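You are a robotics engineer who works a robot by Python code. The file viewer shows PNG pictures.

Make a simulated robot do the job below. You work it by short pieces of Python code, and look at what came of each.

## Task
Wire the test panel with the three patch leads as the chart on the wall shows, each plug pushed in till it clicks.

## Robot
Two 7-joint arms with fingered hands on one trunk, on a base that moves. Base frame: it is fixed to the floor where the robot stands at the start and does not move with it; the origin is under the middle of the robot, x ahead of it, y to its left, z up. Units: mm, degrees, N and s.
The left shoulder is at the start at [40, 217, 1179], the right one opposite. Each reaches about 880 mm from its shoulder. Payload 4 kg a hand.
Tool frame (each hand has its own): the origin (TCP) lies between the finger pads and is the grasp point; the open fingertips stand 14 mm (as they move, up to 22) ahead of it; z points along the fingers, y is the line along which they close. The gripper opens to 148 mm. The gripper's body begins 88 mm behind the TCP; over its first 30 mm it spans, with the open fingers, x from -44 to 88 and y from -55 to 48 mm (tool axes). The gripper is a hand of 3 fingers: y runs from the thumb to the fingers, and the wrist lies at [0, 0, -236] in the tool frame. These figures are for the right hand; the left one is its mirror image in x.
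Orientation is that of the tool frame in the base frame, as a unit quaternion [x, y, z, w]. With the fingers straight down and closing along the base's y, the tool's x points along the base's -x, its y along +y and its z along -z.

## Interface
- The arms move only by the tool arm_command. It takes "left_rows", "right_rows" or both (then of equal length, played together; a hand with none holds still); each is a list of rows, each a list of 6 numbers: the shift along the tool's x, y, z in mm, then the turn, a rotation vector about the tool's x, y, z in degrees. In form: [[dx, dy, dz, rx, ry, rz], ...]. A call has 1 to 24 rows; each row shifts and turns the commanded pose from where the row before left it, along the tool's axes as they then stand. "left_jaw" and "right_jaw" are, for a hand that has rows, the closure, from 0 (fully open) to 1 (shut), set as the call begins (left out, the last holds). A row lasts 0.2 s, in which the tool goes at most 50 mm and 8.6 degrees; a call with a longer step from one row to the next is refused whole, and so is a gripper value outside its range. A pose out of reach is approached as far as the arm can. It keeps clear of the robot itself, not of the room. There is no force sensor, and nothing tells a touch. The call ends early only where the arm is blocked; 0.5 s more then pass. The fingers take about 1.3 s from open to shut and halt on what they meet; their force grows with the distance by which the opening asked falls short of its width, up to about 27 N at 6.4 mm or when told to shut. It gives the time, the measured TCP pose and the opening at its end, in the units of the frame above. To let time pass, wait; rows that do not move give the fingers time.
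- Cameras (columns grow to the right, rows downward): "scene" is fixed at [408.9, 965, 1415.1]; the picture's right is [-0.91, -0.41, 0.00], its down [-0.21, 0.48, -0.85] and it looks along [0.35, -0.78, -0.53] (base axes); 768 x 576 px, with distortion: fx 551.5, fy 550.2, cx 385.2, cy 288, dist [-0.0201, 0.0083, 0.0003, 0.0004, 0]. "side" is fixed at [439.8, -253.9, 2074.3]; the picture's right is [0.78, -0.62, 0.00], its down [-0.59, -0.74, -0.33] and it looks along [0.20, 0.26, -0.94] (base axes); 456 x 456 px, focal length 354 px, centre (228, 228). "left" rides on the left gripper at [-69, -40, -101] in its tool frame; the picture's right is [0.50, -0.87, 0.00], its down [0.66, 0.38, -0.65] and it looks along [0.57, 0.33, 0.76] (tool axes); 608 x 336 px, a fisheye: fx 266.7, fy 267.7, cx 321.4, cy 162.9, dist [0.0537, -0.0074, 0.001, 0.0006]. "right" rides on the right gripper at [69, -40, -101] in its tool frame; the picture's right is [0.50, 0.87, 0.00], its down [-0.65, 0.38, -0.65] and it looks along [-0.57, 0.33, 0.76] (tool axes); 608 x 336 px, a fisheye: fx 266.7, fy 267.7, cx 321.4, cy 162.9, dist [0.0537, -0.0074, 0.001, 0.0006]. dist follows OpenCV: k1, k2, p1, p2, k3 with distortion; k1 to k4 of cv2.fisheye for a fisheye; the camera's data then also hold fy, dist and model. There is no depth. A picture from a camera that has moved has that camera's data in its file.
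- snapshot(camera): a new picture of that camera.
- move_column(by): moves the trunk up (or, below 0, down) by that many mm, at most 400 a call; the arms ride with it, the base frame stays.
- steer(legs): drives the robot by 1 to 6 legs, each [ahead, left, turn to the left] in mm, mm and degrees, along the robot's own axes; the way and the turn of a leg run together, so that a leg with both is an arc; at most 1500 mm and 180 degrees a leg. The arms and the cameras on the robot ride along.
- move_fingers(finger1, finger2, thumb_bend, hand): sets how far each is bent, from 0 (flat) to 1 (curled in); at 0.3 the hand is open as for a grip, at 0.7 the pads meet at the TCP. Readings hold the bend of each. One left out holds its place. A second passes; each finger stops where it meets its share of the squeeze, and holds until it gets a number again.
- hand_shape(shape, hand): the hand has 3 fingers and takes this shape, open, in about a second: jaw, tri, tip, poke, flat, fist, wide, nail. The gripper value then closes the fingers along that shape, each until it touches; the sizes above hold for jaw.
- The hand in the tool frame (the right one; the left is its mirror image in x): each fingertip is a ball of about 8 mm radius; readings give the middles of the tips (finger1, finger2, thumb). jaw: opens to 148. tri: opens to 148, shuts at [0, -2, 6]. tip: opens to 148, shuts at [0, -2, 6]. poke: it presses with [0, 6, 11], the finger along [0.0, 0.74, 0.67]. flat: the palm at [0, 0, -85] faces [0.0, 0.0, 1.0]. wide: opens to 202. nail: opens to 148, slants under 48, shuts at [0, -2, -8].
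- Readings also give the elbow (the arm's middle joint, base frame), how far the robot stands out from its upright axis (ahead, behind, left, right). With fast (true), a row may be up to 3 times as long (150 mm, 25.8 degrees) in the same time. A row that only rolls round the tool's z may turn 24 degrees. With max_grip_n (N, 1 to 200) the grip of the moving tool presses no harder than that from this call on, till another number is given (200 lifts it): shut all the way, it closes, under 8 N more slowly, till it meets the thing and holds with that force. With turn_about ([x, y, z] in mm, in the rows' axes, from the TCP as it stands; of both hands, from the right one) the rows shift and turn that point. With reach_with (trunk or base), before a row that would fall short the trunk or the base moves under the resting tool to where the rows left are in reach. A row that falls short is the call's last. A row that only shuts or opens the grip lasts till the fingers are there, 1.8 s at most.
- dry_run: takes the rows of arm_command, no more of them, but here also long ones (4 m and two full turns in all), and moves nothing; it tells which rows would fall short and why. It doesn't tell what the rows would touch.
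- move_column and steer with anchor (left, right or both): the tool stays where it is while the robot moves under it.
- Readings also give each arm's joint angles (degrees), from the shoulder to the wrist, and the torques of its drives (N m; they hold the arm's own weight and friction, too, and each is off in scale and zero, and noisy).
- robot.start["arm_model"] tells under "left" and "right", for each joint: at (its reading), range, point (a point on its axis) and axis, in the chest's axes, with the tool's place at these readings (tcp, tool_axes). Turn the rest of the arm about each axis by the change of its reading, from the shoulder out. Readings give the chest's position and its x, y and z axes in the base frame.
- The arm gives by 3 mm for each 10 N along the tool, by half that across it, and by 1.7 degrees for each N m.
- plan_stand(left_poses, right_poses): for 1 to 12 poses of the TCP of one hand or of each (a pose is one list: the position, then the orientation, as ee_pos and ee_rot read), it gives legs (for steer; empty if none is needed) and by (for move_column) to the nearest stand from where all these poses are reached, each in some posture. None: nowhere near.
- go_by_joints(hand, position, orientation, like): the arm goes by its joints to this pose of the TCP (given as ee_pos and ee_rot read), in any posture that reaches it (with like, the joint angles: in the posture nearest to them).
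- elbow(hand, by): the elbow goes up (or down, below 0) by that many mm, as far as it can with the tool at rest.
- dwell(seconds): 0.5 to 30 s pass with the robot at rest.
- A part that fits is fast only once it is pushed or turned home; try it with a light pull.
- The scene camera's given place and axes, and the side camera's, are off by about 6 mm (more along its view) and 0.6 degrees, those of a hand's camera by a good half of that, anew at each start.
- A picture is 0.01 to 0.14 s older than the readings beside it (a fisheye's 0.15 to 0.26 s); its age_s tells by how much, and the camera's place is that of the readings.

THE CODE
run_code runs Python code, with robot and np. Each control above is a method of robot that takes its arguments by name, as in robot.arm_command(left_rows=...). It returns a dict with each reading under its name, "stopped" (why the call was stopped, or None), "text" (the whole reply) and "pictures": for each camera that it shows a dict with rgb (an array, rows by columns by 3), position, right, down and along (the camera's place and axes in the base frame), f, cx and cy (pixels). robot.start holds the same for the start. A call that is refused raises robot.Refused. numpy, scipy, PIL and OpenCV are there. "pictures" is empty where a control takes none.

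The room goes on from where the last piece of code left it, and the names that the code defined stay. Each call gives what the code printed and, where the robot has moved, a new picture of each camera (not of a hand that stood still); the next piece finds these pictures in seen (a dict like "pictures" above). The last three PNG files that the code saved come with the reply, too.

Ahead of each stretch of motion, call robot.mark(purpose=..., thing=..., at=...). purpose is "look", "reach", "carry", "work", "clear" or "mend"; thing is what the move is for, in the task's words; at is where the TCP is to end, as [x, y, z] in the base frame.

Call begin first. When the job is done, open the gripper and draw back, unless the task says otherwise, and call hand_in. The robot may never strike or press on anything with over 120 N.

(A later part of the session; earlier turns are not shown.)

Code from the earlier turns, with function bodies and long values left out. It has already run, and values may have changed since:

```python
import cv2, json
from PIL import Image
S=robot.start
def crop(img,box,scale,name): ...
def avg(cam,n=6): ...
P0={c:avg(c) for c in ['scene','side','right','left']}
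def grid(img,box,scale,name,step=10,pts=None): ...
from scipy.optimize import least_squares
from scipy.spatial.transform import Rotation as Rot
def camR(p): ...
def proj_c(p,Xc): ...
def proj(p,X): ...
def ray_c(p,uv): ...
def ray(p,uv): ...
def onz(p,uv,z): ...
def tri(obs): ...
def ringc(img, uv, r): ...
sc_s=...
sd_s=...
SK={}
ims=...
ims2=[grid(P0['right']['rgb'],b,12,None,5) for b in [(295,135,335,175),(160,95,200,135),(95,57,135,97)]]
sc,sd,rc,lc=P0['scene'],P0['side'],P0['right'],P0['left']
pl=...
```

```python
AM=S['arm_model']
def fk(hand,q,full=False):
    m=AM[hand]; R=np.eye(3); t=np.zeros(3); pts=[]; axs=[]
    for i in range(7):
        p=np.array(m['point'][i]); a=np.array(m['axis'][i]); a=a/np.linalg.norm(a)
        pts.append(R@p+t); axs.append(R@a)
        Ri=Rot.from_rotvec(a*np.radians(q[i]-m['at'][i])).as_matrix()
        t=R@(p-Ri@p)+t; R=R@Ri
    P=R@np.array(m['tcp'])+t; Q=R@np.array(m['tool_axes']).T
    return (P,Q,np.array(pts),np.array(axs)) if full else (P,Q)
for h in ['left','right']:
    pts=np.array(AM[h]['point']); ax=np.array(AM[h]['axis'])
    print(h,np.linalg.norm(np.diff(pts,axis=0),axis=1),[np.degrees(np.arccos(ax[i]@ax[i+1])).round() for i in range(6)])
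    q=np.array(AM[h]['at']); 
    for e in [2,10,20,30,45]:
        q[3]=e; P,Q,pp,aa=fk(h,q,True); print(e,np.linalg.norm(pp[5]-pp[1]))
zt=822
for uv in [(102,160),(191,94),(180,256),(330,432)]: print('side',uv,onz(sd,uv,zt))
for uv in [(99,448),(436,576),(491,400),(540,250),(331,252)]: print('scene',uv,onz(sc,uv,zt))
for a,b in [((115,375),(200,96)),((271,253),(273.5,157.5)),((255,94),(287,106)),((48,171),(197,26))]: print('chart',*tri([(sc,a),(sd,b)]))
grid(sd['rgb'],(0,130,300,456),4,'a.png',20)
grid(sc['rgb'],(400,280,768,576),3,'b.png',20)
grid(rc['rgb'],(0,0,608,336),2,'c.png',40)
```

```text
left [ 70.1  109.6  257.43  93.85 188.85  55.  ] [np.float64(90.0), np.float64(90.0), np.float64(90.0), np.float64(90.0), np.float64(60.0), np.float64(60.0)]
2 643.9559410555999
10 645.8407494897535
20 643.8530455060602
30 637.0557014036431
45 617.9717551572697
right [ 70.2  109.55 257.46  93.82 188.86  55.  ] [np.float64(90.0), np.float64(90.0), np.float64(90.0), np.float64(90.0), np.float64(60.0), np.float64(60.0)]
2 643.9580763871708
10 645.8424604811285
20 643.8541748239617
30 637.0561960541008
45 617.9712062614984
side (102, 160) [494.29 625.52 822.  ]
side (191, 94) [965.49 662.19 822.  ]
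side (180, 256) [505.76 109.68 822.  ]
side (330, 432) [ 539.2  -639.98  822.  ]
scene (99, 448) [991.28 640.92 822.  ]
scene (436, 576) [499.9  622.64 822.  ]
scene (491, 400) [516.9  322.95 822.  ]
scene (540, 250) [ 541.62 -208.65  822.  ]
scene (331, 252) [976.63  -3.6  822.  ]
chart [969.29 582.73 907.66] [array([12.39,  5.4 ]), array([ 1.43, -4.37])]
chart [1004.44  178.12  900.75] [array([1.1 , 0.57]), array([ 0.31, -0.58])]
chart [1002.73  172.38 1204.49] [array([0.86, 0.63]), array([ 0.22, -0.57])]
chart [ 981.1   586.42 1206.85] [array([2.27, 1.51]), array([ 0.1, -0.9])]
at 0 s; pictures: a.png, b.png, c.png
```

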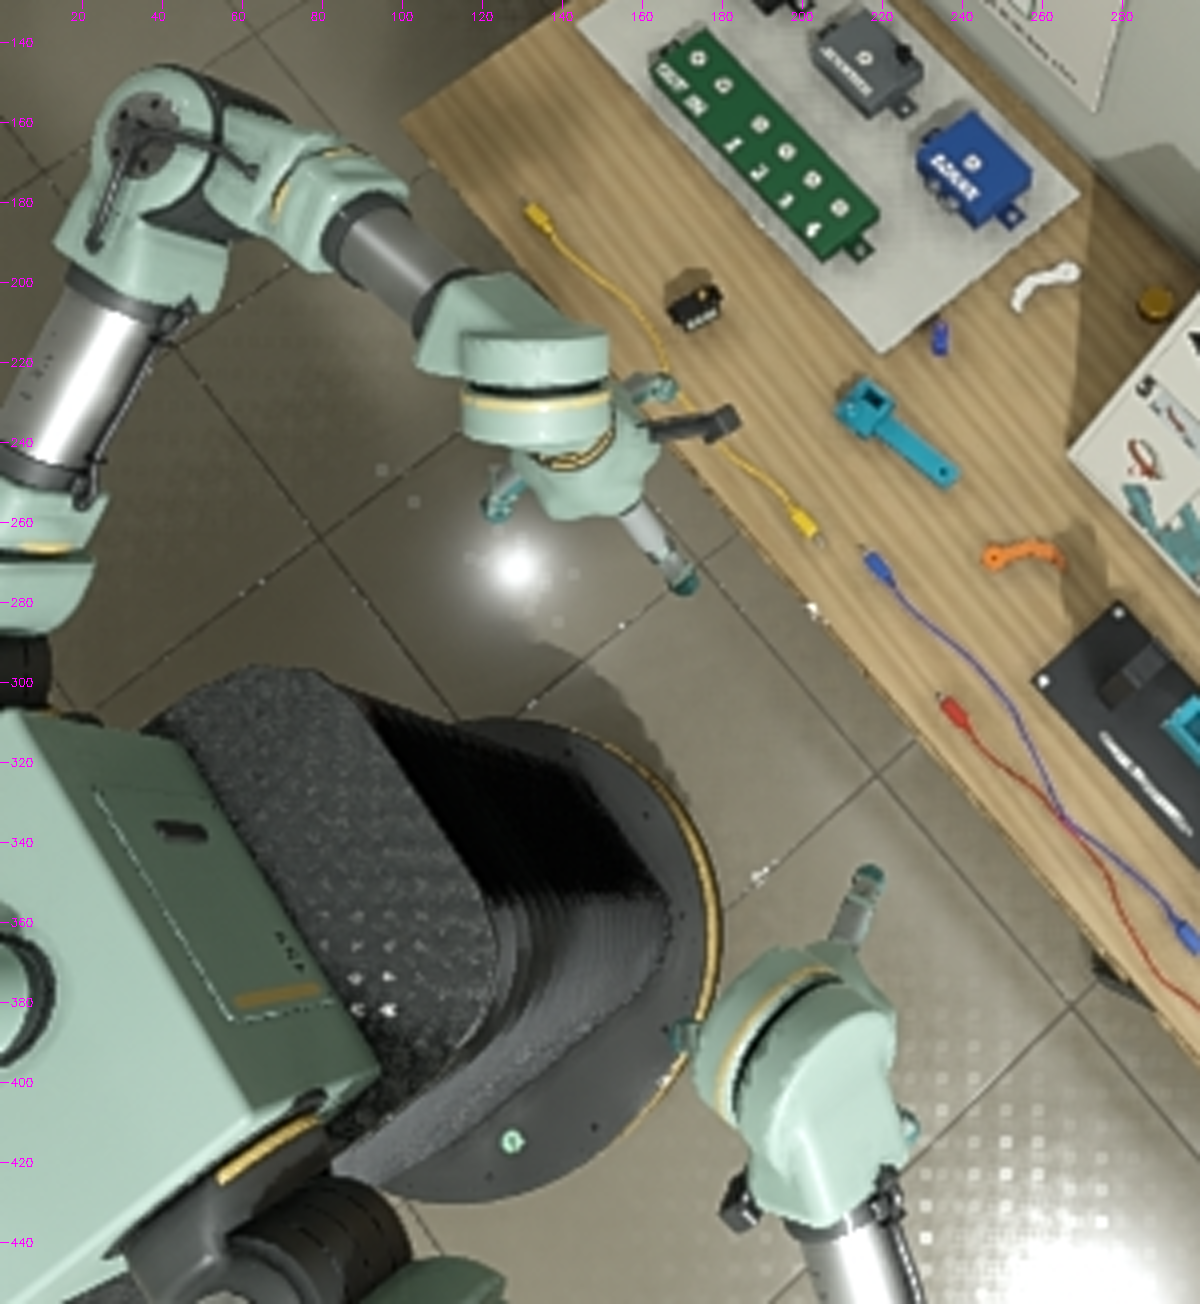

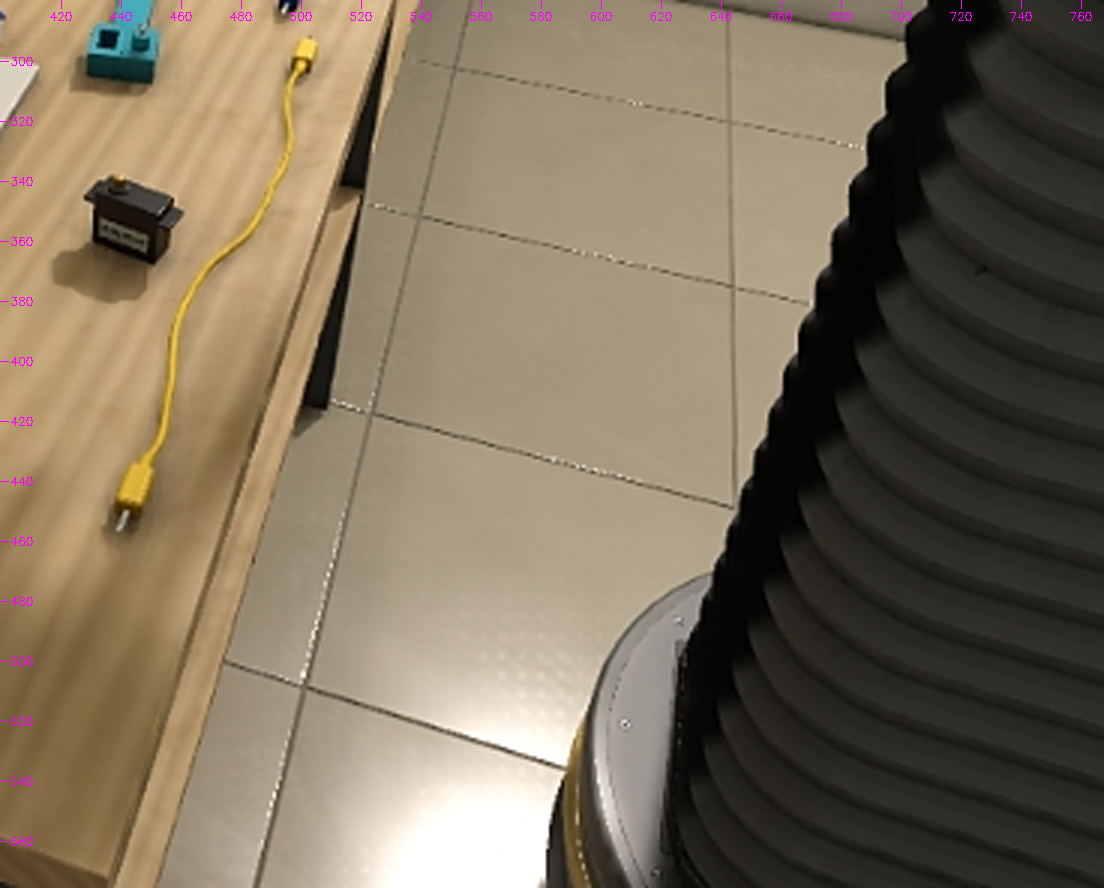

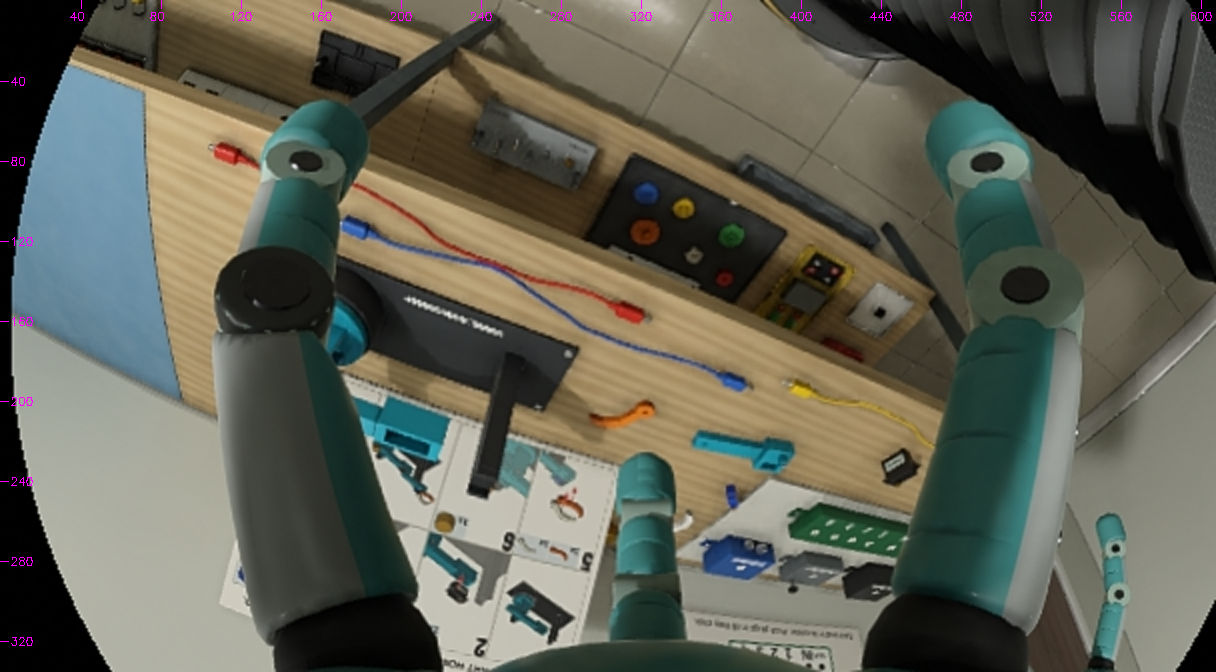

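```python
r=robot.snapshot(camera='left')
print({k:v for k,v in r.items() if k not in('pictures',)})
for h in ['left','right']:
    Q=Rot.from_quat(S[h+'_ee_rot']).as_matrix(); p=S['pictures'][h]
    print(h,Q.T@(p['position']-S[h+'_ee_pos']),np.round(Q.T@camR(p),4).tolist())
ims=[]
for h in ['left','right']:
    p=P0[h]; Q=Rot.from_quat(S[h+'_ee_rot']).as_matrix()
    tips=np.array(S[h+'_fingertips'])@Q.T+S[h+'_ee_pos']
    uv=proj(p,tips); print(h,uv)
    row=[]
    for u in uv:
        x,y=int(u[0]),int(u[1]); row.append(grid(p['rgb'],(x-40,y-40,x+40,y+40),5,None,10,[u]))
    ims.append(np.hstack(row))
Image.fromarray(np.vstack(ims)).save('a.png')
Q=Rot.from_quat(S['left_ee_rot']).as_matrix(); tl=np.array(S['left_fingertips'])@Q.T+S['left_ee_pos']
Q=Rot.from_quat(S['right_ee_rot']).as_matrix(); tr=np.array(S['right_fingertips'])@Q.T+S['right_ee_pos']
print(proj(sc,tl),proj(sd,tl),proj(sd,tr),proj(rc,tl))
grid(sc['rgb'],(520,150,660,220),9,'b.png',10,proj(sc,tl))
a=grid(sd['rgb'],(110,210,190,290),7,None,10,proj(sd,tl)); b=grid(sd['rgb'],(160,340,240,420),7,None,10,proj(sd,tr))
Image.fromarray(np.hstack([a,b])).save('c.png')
```

```text
{'stopped': None, 'text': 'taken', 'taken': ''}
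left [-68.3  -39.8  -99.66] [[0.4975, 0.6572, 0.5662], [-0.8675, 0.3746, 0.3274], [0.0031, -0.654, 0.7565]]
right [ 68.6  -39.5  -99.66] [[0.4999, -0.6555, -0.5661], [0.8661, 0.3805, 0.3242], [0.0029, -0.6524, 0.7579]]
left [[163.18  72.61]
 [321.08 237.7 ]
 [479.06  74.89]]
right [[479.6   75.48]
 [321.8  238.55]
 [163.55  74.37]]
[[541.06 190.9 ]
 [638.21 205.35]
 [597.29 172.19]] [[169.45 227.8 ]
 [128.76 257.31]
 [174.08 275.33]] [[175.47 388.9 ]
 [220.38 351.46]
 [228.9  412.47]] [[478.65 304.61]
 [551.56 263.2 ]
 [475.31 278.51]]
at 0 s; pictures: a.png, b.png, c.png
```

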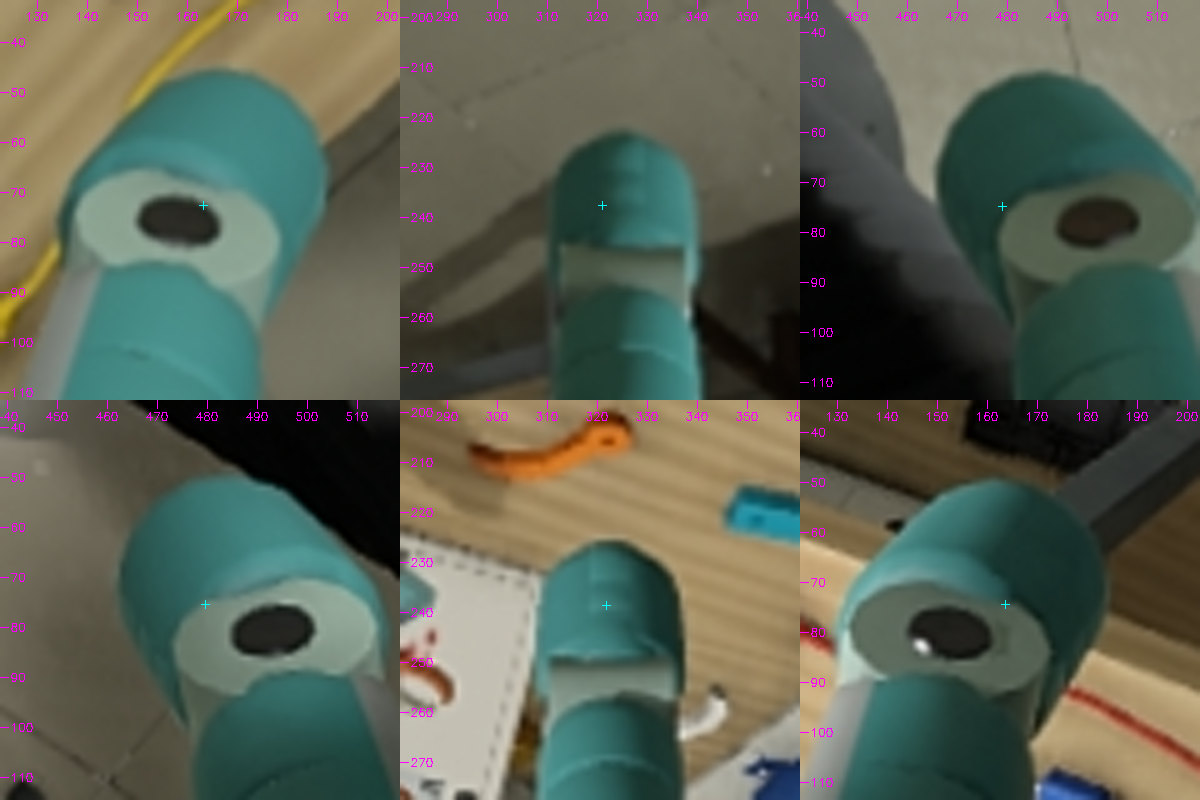

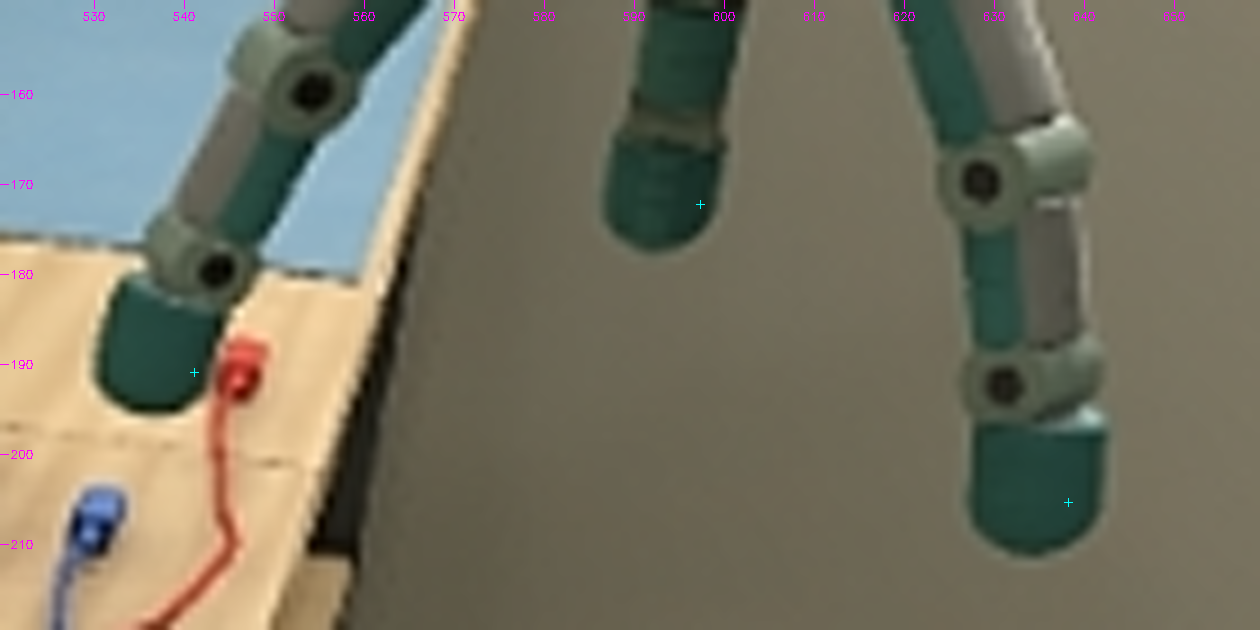

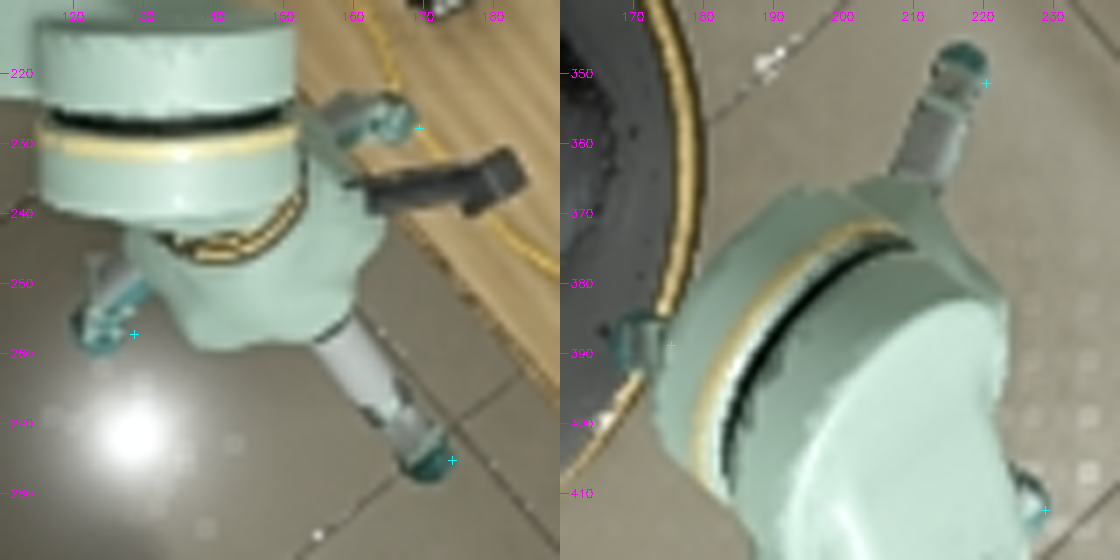

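```python
CORR={c:np.zeros(6) for c in ['scene','side','left','right']}
def cor(p,c,v=None):
    v=CORR[c] if v is None else v
    R=camR(p); q=dict(p); R2=R@Rot.from_rotvec(np.radians(v[3:])).as_matrix()
    q['position']=p['position']+R@v[:3]; q['right'],q['down'],q['along']=R2.T
    return q
VIEW={'sc':('scene',sc),'sd':('side',sd),'l0':('left',lc),'r0':('right',rc)}
OBS=[]  # (point, view, uv, sigma)
for k,(a,b,X) in SK.items(): OBS+= [(k,'sc',a,0.2),(k,'sd',b,0.2)]
nm={id(sc):'sc',id(sd):'sd',id(rc):'r0',id(lc):'l0'}
for k,o in pl.items():
    for p,uv in o: OBS.append((k,nm[id(p)],np.array(uv),0.5))
for k,d in {'plateFR':{'sc':(412.5,301.5),'sd':(219.8,218.2),'r0':(384,239.5)},'screw':{'sc':(493.5,240.5),'sd':(260.5,299.8),'r0':(283.7,176.3)},'screw2':{'sc':(455.5,234.2),'sd':(279.2,282.6),'r0':(268.8,203)},'orange':{'sc':(465,257.5),'sd':(248,269),'r0':(322.2,205.3)},'tealhole':{'sc':(446.6,273),'sd':(235.3,247.2),'r0':(350.7,220.3)}}.items():
    for v,uv in d.items(): OBS.append((k,v,np.array(uv),0.6))
KNOWN=[] # (X, view, uv, sigma)
for X,uv in zip(tl,[(536.5,189.2),(634,204),(593,171.2)]): KNOWN.append((X,'sc',np.array(uv),0.8))
for X,uv in zip(tl,[(165.3,226.5),(123.7,256.5),(170.2,275)]): KNOWN.append((X,'sd',np.array(uv),0.8))
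for X,uv in zip(tr,[(170.5,388),(216.5,349),(225.5,411)]): KNOWN.append((X,'sd',np.array(uv),0.8))
for X,uv in zip(tl,[(165.5,68),(325,237),(488,70.5)]): KNOWN.append((X,'l0',np.array(uv),2))
for X,uv in zip(tr,[(484.5,72),(322.5,240),(162,72.5)]): KNOWN.append((X,'r0',np.array(uv),2))
KNOWN.append((tl[1],'r0',np.array((554.5,263.5)),1.5))
LEVEL=[['out','in','1','2','3','4'],['yL','yR','bL','bR','rL','rR']]
PT={}
def ba(verbose=True):
    names=sorted({o[0] for o in OBS})
    for n in names:
        if n not in PT: PT[n]=tri([(cor(VIEW[v][1],VIEW[v][0]),uv) for k,v,uv,s in OBS if k==n])[0]
    cams=list(CORR); hv=[v for v in VIEW if VIEW[v][0] in('left','right')]
    byv={v:([names.index(o[0]) for o in OBS if o[1]==v],np.array([o[2] for o in OBS if o[1]==v]).reshape(-1,2),np.array([o[3] for o in OBS if o[1]==v]),
            np.array([o[0] for o in KNOWN if o[1]==v]).reshape(-1,3),np.array([o[2] for o in KNOWN if o[1]==v]).reshape(-1,2),np.array([o[3] for o in KNOWN if o[1]==v])) for v in VIEW}
    x0=np.r_[np.concatenate([CORR[c] for c in cams]),np.zeros(6*len(hv)),np.concatenate([PT[n] for n in names])]
    n0=24+6*len(hv)
    def f(x,show=False):
        C=x[:24].reshape(4,6); V=x[24:n0].reshape(-1,6); X=x[n0:].reshape(-1,3); r=[]
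        for v,(c,p) in VIEW.items():
            vv=C[cams.index(c)]+(V[hv.index(v)] if v in hv else 0)
            q=cor(p,c,vv); idx,uv,s,KX,kuv,ks=byv[v]
            if idx:
                e=proj(q,X[idx])-uv; r.append((e/s[:,None]).ravel())
                if show: print(v,{names[i]:tuple(np.round(a,1).tolist()) for i,a,ss in zip(idx,e,s) if np.abs(a).max()>1.5*ss},'rms',np.sqrt((e**2).mean()).round(2))
            if len(KX):
                e=proj(q,KX)-kuv; r.append((e/ks[:,None]).ravel())
                if show: print(v,'known',np.round(e,1).tolist())
        for i,c in enumerate(cams):
            r.append(C[i]/(np.array([4,4,7,.4,.4,.4]) if c in('scene','side') else np.array([2.5,2.5,3,.25,.25,.25])))
        r.append((V/np.array([.35,.35,.35,.12,.12,.12])).ravel())
        for L in LEVEL:
            z=X[[names.index(n) for n in L if n in names],2]; r.append((z-z.mean())/0.3)
        return np.concatenate(r)
    o=least_squares(f,x0,loss='soft_l1',f_scale=2)
    if verbose: f(o.x,True)
    for i,c in enumerate(cams): CORR[c]=o.x[6*i:6*i+6]
    for i,n in enumerate(names): PT[n]=o.x[n0+3*i:n0+3*i+3]
    global VCORR
    VCORR={v:o.x[24+6*i:30+6*i] for i,v in enumerate(hv)}
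    cov=np.linalg.pinv(o.jac.T@o.jac); sdv=np.sqrt(np.diag(cov))
    if verbose:
        for i,c in enumerate(cams): print(c,CORR[c],sdv[6*i:6*i+6])
        for i,n in enumerate(names): print(n,PT[n],sdv[n0+3*i:n0+3*i+3])
ba()
```

```text
sc {} rms 0.1
sc known [[0.5, 0.4], [-0.5, -0.1], [-0.2, 0.1]]
sd {} rms 0.18
sd known [[-0.3, 0.1], [0.3, -0.2], [-0.6, -0.7], [0.6, 0.1], [-0.4, 1.4], [-0.8, 0.4]]
l0 {} rms 0.11
l0 known [[-0.6, 0.0], [0.2, 0.4], [-1.0, 0.5]]
r0 {} rms 0.18
r0 known [[-1.1, 1.3], [0.3, -0.5], [-0.2, -0.3], [-1.4, 0.0]]
scene [-0.71  4.6  -1.52  0.14  0.4   0.03] [2.4  1.8  4.04 0.13 0.14 0.19]
side [-0.26  2.58  1.63 -0.05  0.7   0.01] [3.07 3.11 2.72 0.16 0.16 0.14]
left [-2.84  1.09  2.92  0.02  0.04  0.11] [0.95 0.86 1.05 0.22 0.19 0.2 ]
right [-0.76  0.56  2.53  0.13  0.05  0.06] [0.91 0.82 0.96 0.17 0.17 0.16]
1 [770.37 374.18 851.9 ] [1.6  2.11 1.87]
2 [772.06 334.49 851.9 ] [1.57 2.02 1.86]
3 [773.72 294.65 851.93] [1.55 1.94 1.86]
4 [775.47 254.74 851.91] [1.53 1.86 1.85]
bL [591.86 -35.78 826.37] [1.3  1.41 1.46]
bR [ 600.14 -440.32  826.4 ] [1.67 1.51 1.48]
bat [887.54 526.24 872.12] [2.17 2.71 2.27]
in [767.76 431.89 851.83] [1.64 2.24 1.88]
joy [894.03 367.44 855.92] [2.   2.31 2.2 ]
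orange [678.11 -94.54 827.12] [1.62 1.57 1.97]
out [766.06 471.82 851.88] [1.68 2.34 1.89]
plateFR [720.02 120.58 826.83] [1.65 1.94 2.07]
rL [ 564.12 -177.22  826.38] [1.31 1.21 1.46]
rR [ 581.85 -581.09  826.39] [1.8  1.97 1.48]
screw [ 641.44 -205.45  825.96] [1.64 1.42 1.98]
screw2 [ 733.3  -200.75  826.2 ] [1.89 1.57 2.16]
son [900.84 208.62 863.98] [1.89 1.97 2.12]
tealhole [692.45  -7.24 828.93] [1.62 1.77 2.02]
yL [548.06 440.47 826.49] [1.34 2.1  1.47]
yR [564.81  36.76 826.37] [1.23 1.51 1.46]
at 0 s; pictures: none, as the robot has not moved
```

```python
scc,sdc,rcc,lcc=cor(sc,'scene'),cor(sd,'side'),cor(rc,'right'),cor(lc,'left')
def plug_wire(c,a,u,L=26,W=13,H=13,pin=12,boot=11):
    s=np.cross(u,a); segs=[]
    cs={(i,j,k):c+a*i*L/2+s*j*W/2+u*k*H/2 for i in(-1,1) for j in(-1,1) for k in(-1,1)}
    for k1 in cs:
        for k2 in cs:
            if k1<k2 and sum(x!=y for x,y in zip(k1,k2))==1: segs.append((cs[k1],cs[k2]))
    segs.append((c+a*L/2,c+a*(L/2+pin))); segs.append((c-a*L/2,c-a*(L/2+boot)))
    return segs
def overlay(p,segs,ctr,half,scale,pts=None,col=(255,0,255)):
    u=proj(p,ctr)[0]; H,W=p['rgb'].shape[:2]
    x0=int(np.clip(u[0]-half,0,W-2*half)); y0=int(np.clip(u[1]-half,0,H-2*half))
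    c=grid(p['rgb'],(x0,y0,x0+2*half,y0+2*half),scale,None,10 if half>14 else 5,pts)
    for A,B in segs:
        e=(proj(p,np.array([A,B]))-[x0,y0]+0.5)*scale
        cv2.line(c,tuple(np.round(e[0]*4).astype(int).tolist()),tuple(np.round(e[1]*4).astype(int).tolist()),col,1,cv2.LINE_AA,2)
    return c
U=np.array([0,0,1.])
def hd(deg): return np.array([np.cos(np.radians(deg)),np.sin(np.radians(deg)),0])
# headings from the colour blobs in the overhead picture
for k,(a,b) in {'yL':((130.3,179.6),(137,187.2)),'yR':((204.6,265.5),(196.8,256)),'bL':((214.7,266),(222.8,276)),'rL':((234,303),(241.8,312.3)),'bR':((301.3,369),(292.8,359.2)),'rR':((327.2,410.2),(318,399.6))}.items():
    A,B=onz(sdc,a,826.4),onz(sdc,b,826.4); print(k,np.degrees(np.arctan2(*(A-B)[1::-1])),np.linalg.norm(A-B))
for uv,z in [((438.3,446),833),((446.8,447.2),833),((443,434),833),((451,435.5),833),((438.9,456.2),826.4),((441.8,449.8),826.4),((450,431),826.4)]: print(uv,onz(scc,uv,z))
HEAD={'yL':94,'yR':-88,'bL':92,'rL':92,'bR':-88,'rR':-88}
ims=[overlay(scc,plug_wire(PT[k],hd(HEAD[k]),U),PT[k],20,12) for k in['yL','yR','bL']]
ims2=[overlay(lcc,plug_wire(PT['yL'],hd(HEAD['yL']),U),PT['yL'],20,12)]+[overlay(rcc,plug_wire(PT[k],hd(HEAD[k]),U),PT[k],20,12) for k in['rL','bR']]
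Image.fromarray(np.vstack([np.hstack(ims),np.hstack(ims2)])).save('a.png')
for uv in [(102,160),(191,94),(180,256),(330,432)]: print('side',uv,onz(sdc,uv,820))
for uv in [(99,448),(436,576),(491,400),(540,250),(331,252)]: print('scene',uv,onz(scc,uv,820))
for uv in [(179.5,360),(172,335),(160,320),(140,310),(166,400)]: print('base',uv,[np.linalg.norm(onz(sdc,uv,z)[:2]).round() for z in(100,200,300)])
```

```text
yL 92.76265430741188 43.3157710594516
yR -89.16309034034252 45.435427848647
bL 90.16460660441994 46.50980353974924
rL 91.48406913117242 41.27380359546635
bR -87.8510778423217 39.89073916680211
rR -87.54307131981749 40.52583327597207
(438.3, 446) [551.97 455.08 833.  ]
(446.8, 447.2) [540.64 452.43 833.  ]
(443, 434) [553.13 431.56 833.  ]
(451, 435.5) [541.99 429.72 833.  ]
(438.9, 456.2) [546.95 466.06 826.4 ]
(441.8, 449.8) [546.98 453.76 826.4 ]
(450, 431) [547.47 415.95 826.4 ]
side (102, 160) [506.9  609.44 820.  ]
side (191, 94) [977.32 646.69 820.  ]
side (180, 256) [516.42  97.49 820.  ]
side (330, 432) [ 547.21 -652.69  820.  ]
scene (99, 448) [986.19 639.52 820.  ]
scene (436, 576) [495.75 623.71 820.  ]
scene (491, 400) [511.08 322.83 820.  ]
scene (540, 250) [ 532.94 -213.45  820.  ]
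scene (331, 252) [969.78  -7.52 820.  ]
base (179.5, 360) [np.float64(273.0), np.float64(285.0), np.float64(297.0)]
base (172, 335) [np.float64(273.0), np.float64(282.0), np.float64(292.0)]
base (160, 320) [np.float64(279.0), np.float64(283.0), np.float64(288.0)]
base (140, 310) [np.float64(286.0), np.float64(281.0), np.float64(277.0)]
base (166, 400) [np.float64(267.0), np.float64(272.0), np.float64(278.0)]
at 0 s; pictures: a.png
```

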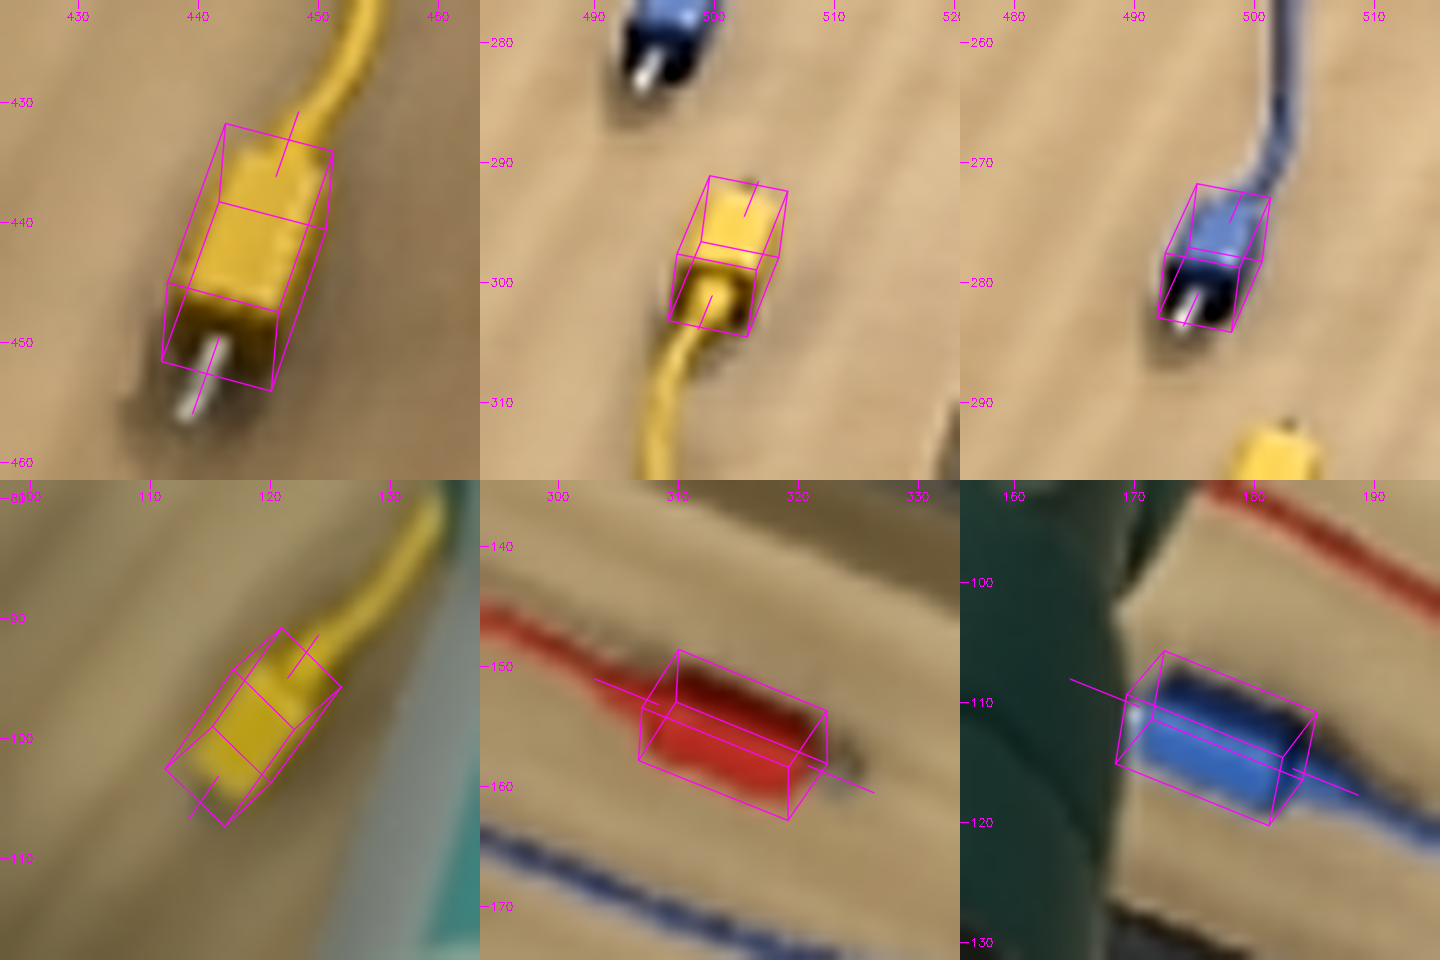

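```python
PIN=np.array([0,8.3,8.5])   # middle between the two pinching tips, tool frame
def frame(a,up,phi):
    s,c=np.sin(np.radians(phi)),np.cos(np.radians(phi))
    z=a*s-up*c; y=-(a*c+up*s); return np.array([np.cross(y,z),y,z]).T
def grasp_pose(c,head,phi=52,back=6,h=2.5):
    a=hd(head); Q=frame(a,U,phi); return c-a*back+U*h-Q@PIN,Q
def ins_pose(sock,lean,phi=52,above=30):
    Q=frame(-U,hd(lean),phi); return sock+U*(18+above)+hd(lean)*2.5-Q@PIN,Q
def step(A,B):
    return np.r_[A[1].T@(B[0]-A[0]),np.degrees(Rot.from_matrix(A[1].T@B[1]).as_rotvec())]
def interp(A,B,t):
    rv=Rot.from_matrix(A[1].T@B[1]).as_rotvec()
    return A[0]+(B[0]-A[0])*t,A[1]@Rot.from_rotvec(rv*t).as_matrix()
def ik(hand,q,pose,chest,it=60):
    q=np.array(q,float); rg=np.array(AM[hand]['range'])
    for i in range(it):
        P,Q,pp,aa=fk(hand,q,True); P=P+chest; pp=pp+chest
        e=np.r_[pose[0]-P,200*Rot.from_matrix(pose[1]@Q.T).as_rotvec()]
        if np.linalg.norm(e)<0.3: break
        J=np.vstack([np.cross(aa,P-pp).T,200*aa.T])
        m=np.minimum(q-rg[:,0],rg[:,1]-q); W=np.diag(np.clip(m/25,0.03,1))
        dq=W@J.T@np.linalg.solve(J@W@J.T+30*np.eye(6),e)
        dq=np.degrees(dq); dq*=min(1,8/np.abs(dq).max()); q=np.clip(q+dq,rg[:,0],rg[:,1])
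    return q,np.linalg.norm(e),pp
def track(hand,q,poses,chest,n=15,show=True):
    P,Q=fk(hand,q); A=(P+chest,Q)
    for B in poses:
        worst=0
        for t in np.linspace(0,1,n+1)[1:]:
            q,e,pp=ik(hand,q,interp(A,B,t),chest); worst=max(worst,e)
        if show: print(hand,B[0].round(),'q',q.round(),'err %.1f worst %.1f'%(e,worst),'elbow',pp[3].round(),'wrist',pp[5].round())
        A=B
    return q
def cur(h,r): return np.array(r[h+'_ee_pos'],float),Rot.from_quat(r[h+'_ee_rot']).as_matrix()
def up(A,dz): return A[0]+U*dz,A[1]
def dry(hand,A,poses,off=np.zeros(3)):
    rows=[]
    for B in poses:
        B=(B[0]-off,B[1]); rows.append(step(A,B).round(2).tolist()); A=B
    return robot.dry_run(**{hand+'_rows':rows})['text']
gL=grasp_pose(PT['yL'],92.6); gR=grasp_pose(PT['yR'],-88)
for base in [np.array([190,300,0.])]:
    ch=base+[4,0,1179]
    midL=(cur('left',S)[0]+base+[0,0,-30],frame(hd(180),U,15))
    seqL=[midL,up(gL,60),gL,up(gL,40),ins_pose(np.array([560,400,900]),110),ins_pose(PT['joy'],140,above=100),ins_pose(PT['joy'],140,above=0)]
    seqR=[up(gR,60),gR,up(gR,40),ins_pose(np.array([580,130,900]),-110),ins_pose(PT['4'],-120,above=100),ins_pose(PT['4'],-120,above=0)]
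    track('left',S['left_joint angles'],seqL,ch); track('right',S['right_joint angles'],seqR,ch)
    print(dry('left',cur('left',S),seqL,base)); print(dry('right',cur('right',S),seqR,base))
    seqL[0]=(midL[0],frame(hd(0),U,15))
    track('left',S['left_joint angles'],seqL,ch);print(dry('left',cur('left',S),seqL,base))
```

```text
left [ 636.  379. 1067.] q [ 109.   21.  -98.   90.  -97.  116. -151.] err 0.2 worst 0.3 elbow [ 562.  624. 1290.] wrist [ 697.  379. 1294.]
left [548. 433. 901.] q [ 113.  -18. -144.  106.  -90.   93. -172.] err 100.7 worst 100.7 elbow [ 553.  387. 1290.] wrist [ 553.  249. 1047.]
left [548. 433. 841.] q [ 104.  -20. -147.  100.  -93.   91. -172.] err 89.6 worst 99.8 elbow [ 563.  377. 1236.] wrist [550. 241. 992.]
left [548. 433. 881.] q [ 110.  -19. -146.  104.  -90.   91. -172.] err 96.2 worst 96.2 elbow [ 556.  380. 1274.] wrist [ 553.  249. 1027.]
left [555. 413. 950.] q [ 123.   46. -146.  141. -137.   23. -142.] err 0.0 worst 82.1 elbow [ 465.  770. 1303.] wrist [ 505.  550. 1135.]
left [883. 377. 976.] q [ 103.   24. -119.   77.  -90.   38. -172.] err 18.7 worst 18.7 elbow [ 568.  642. 1245.] wrist [ 770.  469. 1161.]
left [883. 377. 876.] q [  95.   21. -125.   72.  -90.   26. -172.] err 4.4 worst 17.3 elbow [ 579.  625. 1192.] wrist [ 771.  470. 1061.]
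right [565.  44. 901.] q [  94.   19. -123.  119. -153.  146.  132.] err 0.0 worst 0.0 elbow [ 583.   -9. 1188.] wrist [ 558.  230. 1046.]
right [565.  44. 841.] q [  86.   17. -126.  114. -156.  141.  135.] err 0.0 worst 0.0 elbow [ 583.   -1. 1141.] wrist [558. 230. 986.]
right [565.  44. 881.] q [  91.   18. -124.  118. -154.  145.  133.] err 0.0 worst 0.0 elbow [ 584.   -7. 1172.] wrist [ 558.  230. 1026.]
right [575. 117. 950.] q [  44.   65.  -44.  134. -116.   79.  147.] err 0.0 worst 0.0 elbow [ 364. -239. 1074.] wrist [ 525.  -20. 1135.]
right [768. 242. 971.] q [  65.   32.  -56.   99. -133.   88.  151.] err 0.0 worst 0.0 elbow [ 530.  -87. 1061.] wrist [ 696.  117. 1157.]
right [768. 242. 871.] q [  55.   31.  -57.   95. -136.   78.  149.] err 0.1 worst 0.1 elbow [ 505.  -81. 1006.] wrist [ 696.  117. 1057.]
left hand would fall short: row 2, 3, 4, 5, 6, 7 (row 2: joint 7 at its end (1 is at the shoulder); short by 142.0 mm and 68.0 degrees; another posture of the arm reaches the last pose; with reach_with the robot looks for a place from which the rows are in reach)
left fingertips at the last pose, as now bent (base frame): [[674.0, 1.0, 897.0], [765.0, 110.0, 897.0], [645.0, 118.0, 821.0]]
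every row is in reach
right fingertips at the last pose, as now bent (base frame): [[534.0, 9.0, 892.0], [657.0, -62.0, 893.0], [547.0, -110.0, 817.0]]
left [ 636.  379. 1067.] q [ 100.   26.  -79.  118. -133.  123.   48.] err 0.3 worst 0.3 elbow [ 563.  654. 1244.] wrist [ 575.  379. 1294.]
left [548. 433. 901.] q [  88.    2. -114.  105. -153.  159.  128.] err 0.0 worst 0.0 elbow [ 595.  501. 1158.] wrist [ 557.  247. 1046.]
left [548. 433. 841.] q [  81.    1. -117.   99. -157.  156.  130.] err 0.0 worst 0.0 elbow [ 588.  497. 1108.] wrist [557. 247. 986.]
left [548. 433. 881.] q [  86.    1. -115.  103. -154.  159.  129.] err 0.0 worst 0.0 elbow [ 593.  500. 1141.] wrist [ 557.  247. 1026.]
left [555. 413. 950.] q [  31.   34.  -19.  141. -151.  127.  134.] err 0.0 worst 0.0 elbow [412. 714. 930.] wrist [ 505.  550. 1135.]
left [883. 377. 976.] q [  62.   15.  -35.   76. -162.  101.  144.] err 0.0 worst 0.0 elbow [ 556.  593. 1033.] wrist [ 772.  470. 1161.]
left [883. 377. 876.] q [  52.   13.  -34.   72. -163.   89.  143.] err 0.1 worst 0.1 elbow [529. 582. 980.] wrist [ 772.  470. 1061.]
every row is in reach
left fingertips at the last pose, as now bent (base frame): [[674.0, 1.0, 897.0], [765.0, 110.0, 897.0], [645.0, 118.0, 821.0]]
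at 0 s; pictures: scene, side
```

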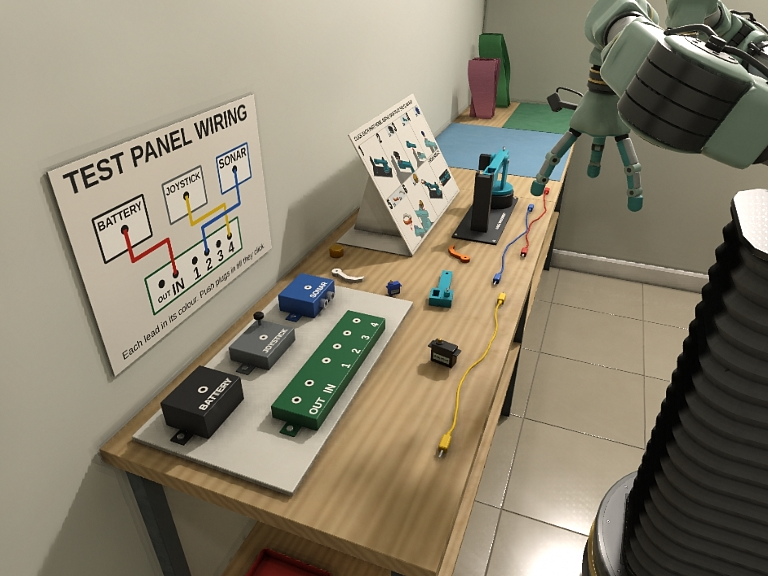

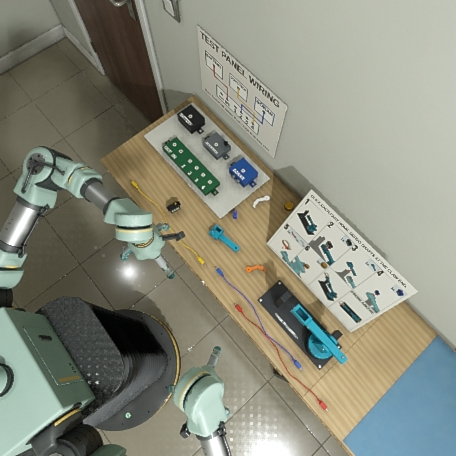

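```python
def pathL0(A,B):
    # left hand: turn counter-clockwise by way of a middle pose
    M=((A[0]+B[0])/2+U*20,frame(hd(5),U,20))
    return [M,B]
for base in [(190,300),(170,260),(150,250),(120,240),(170,220)]:
    b=np.array([*base,0.]); out=[]
    for phi in (52,58,64):
        gl=grasp_pose(PT['yL'],92.6,phi); gr=grasp_pose(PT['yR'],-88,phi)
        A=cur('left',S); Ab=(A[0]+b,A[1])
        sl=pathL0(Ab,up(gl,70))+[gl,up(gl,30),ins_pose(np.array([550,380,840]),100,phi),ins_pose(PT['joy'],140,phi,above=100),ins_pose(PT['joy'],140,phi,above=-5)]
        sr=[up(gr,70),gr,up(gr,30),ins_pose(np.array([580,100,900]),-110,phi),ins_pose(PT['4'],-120,phi,above=100),ins_pose(PT['4'],-120,phi,above=-5)]
        print(base,phi,'|',dry('left',A,sl,b).split('\n')[0][:130],'|',dry('right',cur('right',S),sr,b).split('\n')[0][:130])
```

```text
(190, 300) 52 | every row is in reach | every row is in reach
(190, 300) 58 | every row is in reach | every row is in reach
(190, 300) 64 | every row is in reach | every row is in reach
(170, 260) 52 | every row is in reach | every row is in reach
(170, 260) 58 | every row is in reach | every row is in reach
(170, 260) 64 | every row is in reach | every row is in reach
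(150, 250) 52 | every row is in reach | right hand would fall short: row 1, 2, 3, 4 (row 1: the arm would meet the other arm; short by 22.0 mm and 5.0 degrees; another po
(150, 250) 58 | every row is in reach | right hand would fall short: row 1, 2, 3, 4 (row 1: the arm would meet the other arm; short by 35.0 mm and 9.0 degrees; another po
(150, 250) 64 | every row is in reach | right hand would fall short: row 1, 4, 5, 6 (row 1: the arm would meet the other arm; short by 17.0 mm and 5.0 degrees; another po
(120, 240) 52 | every row is in reach | right hand would fall short: row 1, 2, 3, 4 (row 1: the arm would meet the other arm; short by 39.0 mm and 8.0 degrees; another po
(120, 240) 58 | every row is in reach | right hand would fall short: row 1, 2, 3, 4 (row 1: the arm would meet the other arm; short by 52.0 mm and 12.0 degrees; another p
(120, 240) 64 | every row is in reach | right hand would fall short: row 1, 2, 3, 4 (row 1: the arm would meet the other arm; short by 62.0 mm and 16.0 degrees; another p
(170, 220) 52 | every row is in reach | every row is in reach
(170, 220) 58 | every row is in reach | every row is in reach
(170, 220) 64 | every row is in reach | right hand would fall short: row 4, 5, 6 (row 4: the arm would meet the other arm; short by 67.0 mm and 67.0 degrees; another post
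at 0 s; pictures: scene, side
```

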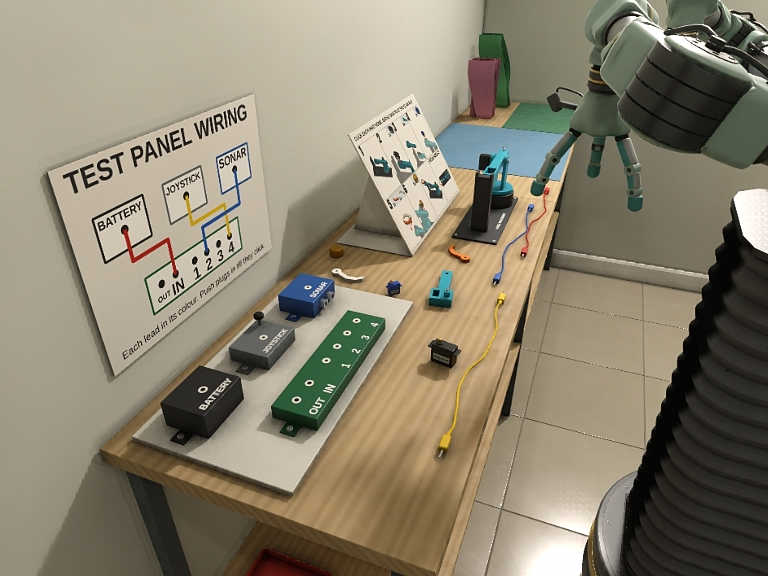

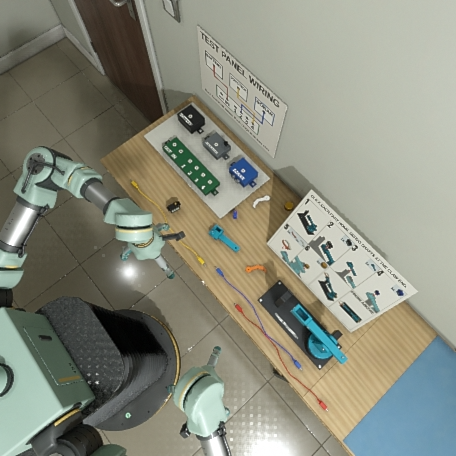

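```python
for uv in [(371,78),(405,92),(438,119)]: print('dark thing',[onz(rcc,uv,z).round() for z in(0,100,250)])
print('leg foot',onz(rcc,(442,112),0),onz(rcc,(247,10),0))
for uv in [(466,146),(380,94),(300,56),(228,27)]: print('shelf',[onz(rcc,uv,z).round() for z in(200,300,400)])
grid(rcc['rgb'],(330,40,500,190),6,'a.png')
```

```text
dark thing [array([598., 137.,   0.]), array([573.,  99., 100.]), array([534.,  42., 250.])]
dark thing [array([566., 331.,  -0.]), array([543., 277., 100.]), array([508., 196., 250.])]
dark thing [array([587., 601.,   0.]), array([562., 525., 100.]), array([525., 410., 250.])]
leg foot [541.12 589.06   0.  ] [ 591.04 -519.51    0.  ]
shelf [array([567., 704., 200.]), array([539., 602., 300.]), array([511., 501., 400.])]
shelf [array([586., 136., 200.]), array([556.,  91., 300.]), array([526.,  45., 400.])]
shelf [array([ 610., -230.,  200.]), array([ 578., -239.,  300.]), array([ 546., -248.,  400.])]
shelf [array([ 631., -529.,  200.]), array([ 597., -509.,  300.]), array([ 563., -488.,  400.])]
at 0 s; pictures: a.png
```

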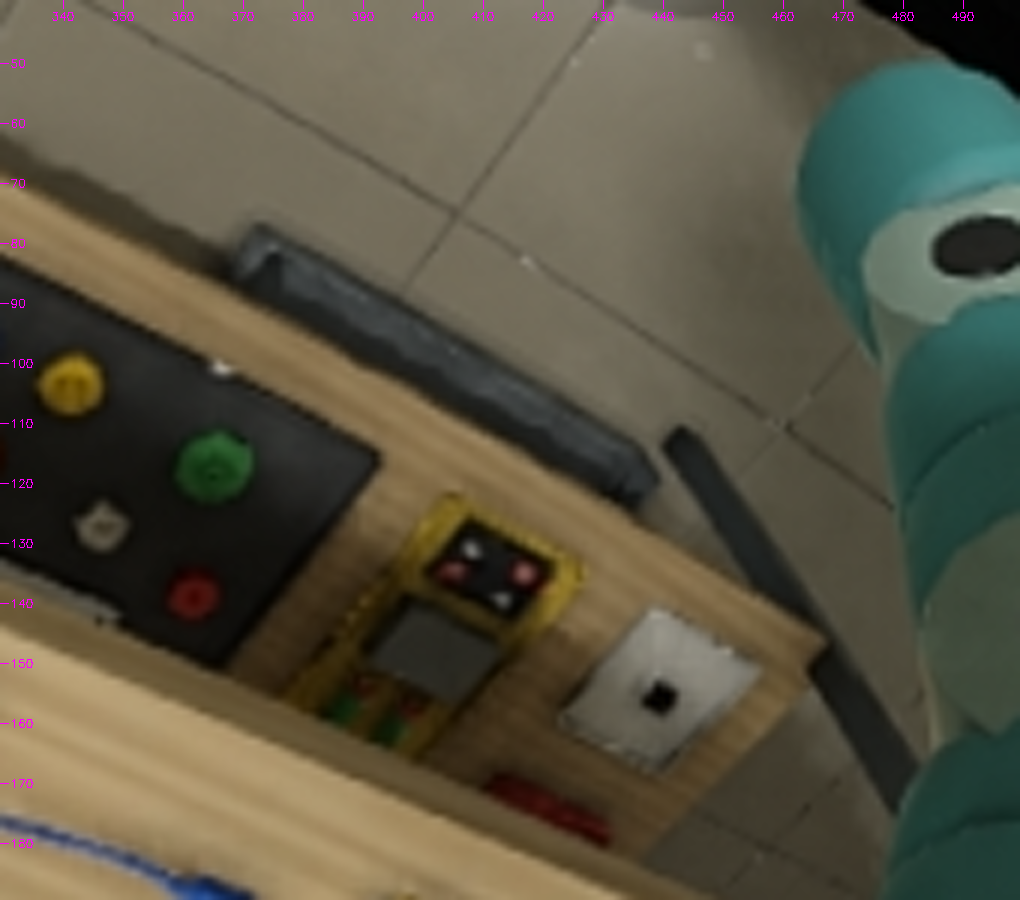

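```python
CMD={}; LOG=[]
def brief(r,hands=('left','right')):
    print('t',r['t'],'stopped',r['stopped'],'base',r.get('robot x, y, heading'),'chest',r.get('chest position'))
    for h in hands:
        A=cur(h,r); e=''
        if h in CMD: e='off cmd (base) %s rot %s'%((A[0]-CMD[h][0]).round(1),np.degrees(Rot.from_matrix(A[1]@CMD[h][1].T).as_rotvec()).round(1))
        print(h,r[h+'_ee_pos'],e,'w',r[h+'_grip_width'],'bend',r[h+'_bend'],'tips',r[h+'_fingertips'])
        print('   q',r[h+'_joint angles'],'elbow',r[h+'_elbow'],'tau',r[h+'_joint torques'])
def keep(r):
    global R_
    R_=r; LOG.append({k:v for k,v in r.items() if k!='pictures'}); return r
robot.mark(purpose='reach',thing='yellow patch lead',at=gL[0].round().tolist())
r=keep(robot.steer(legs=[[178,268,0]]))
print(r['text'])
for h in('left','right'): CMD[h]=cur(h,r)
```

```text
t: 2.6
left_ee_pos: [626.0, 338.9, 1095.6]
left_ee_rot: [0.002, 1.0, 0.0, -0.003]
left_grip_width: 147.9
left_shape: jaw
left_bend: [0.3, 0.3, 0.3]
left_fingertips: [[-71.5, 41.5, 6.1], [71.3, 40.9, 5.9], [0.4, -82.2, 5.7]]
left_joint angles: [110.4, 25.4, -89.1, 103.4, -108.9, 116.8, -49.9]
left_joint torques: [18.43, -1.35, 7.11, -1.12, -0.04, 0.09, 0.03]
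left_elbow: [539.7, 604.9, 1301.5]
right_ee_pos: [530.1, -24.5, 1114.1]
right_ee_rot: [0.003, 1.0, 0.001, -0.002]
right_grip_width: 148.1
right_shape: jaw
right_bend: [0.3, 0.3, 0.3]
right_fingertips: [[70.9, 41.5, 5.7], [-71.1, 41.1, 5.7], [-0.4, -82.7, 5.8]]
right_joint angles: [109.3, 60.1, -76.9, 124.8, -116.8, 138.2, 107.3]
right_joint torques: [13.1, -2.1, 5.52, -1.18, 0.17, 0.07, -0.12]
right_elbow: [413.0, -259.7, 1254.0]
trunk travel left (down, up): [-350.0, 156.0]
robot x, y, heading: [177.5, 262.0, -0.1]
stands out: [542.0, 276.0, 404.0, 588.0]
chest position: [183.7, 260.1, 1178.4]
chest axes: [[1.0, -0.0041, -0.0049], [0.0041, 1.0, 0.0001], [0.0049, -0.0001, 1.0]]
at 3 s; pictures: scene, right, left, side
```

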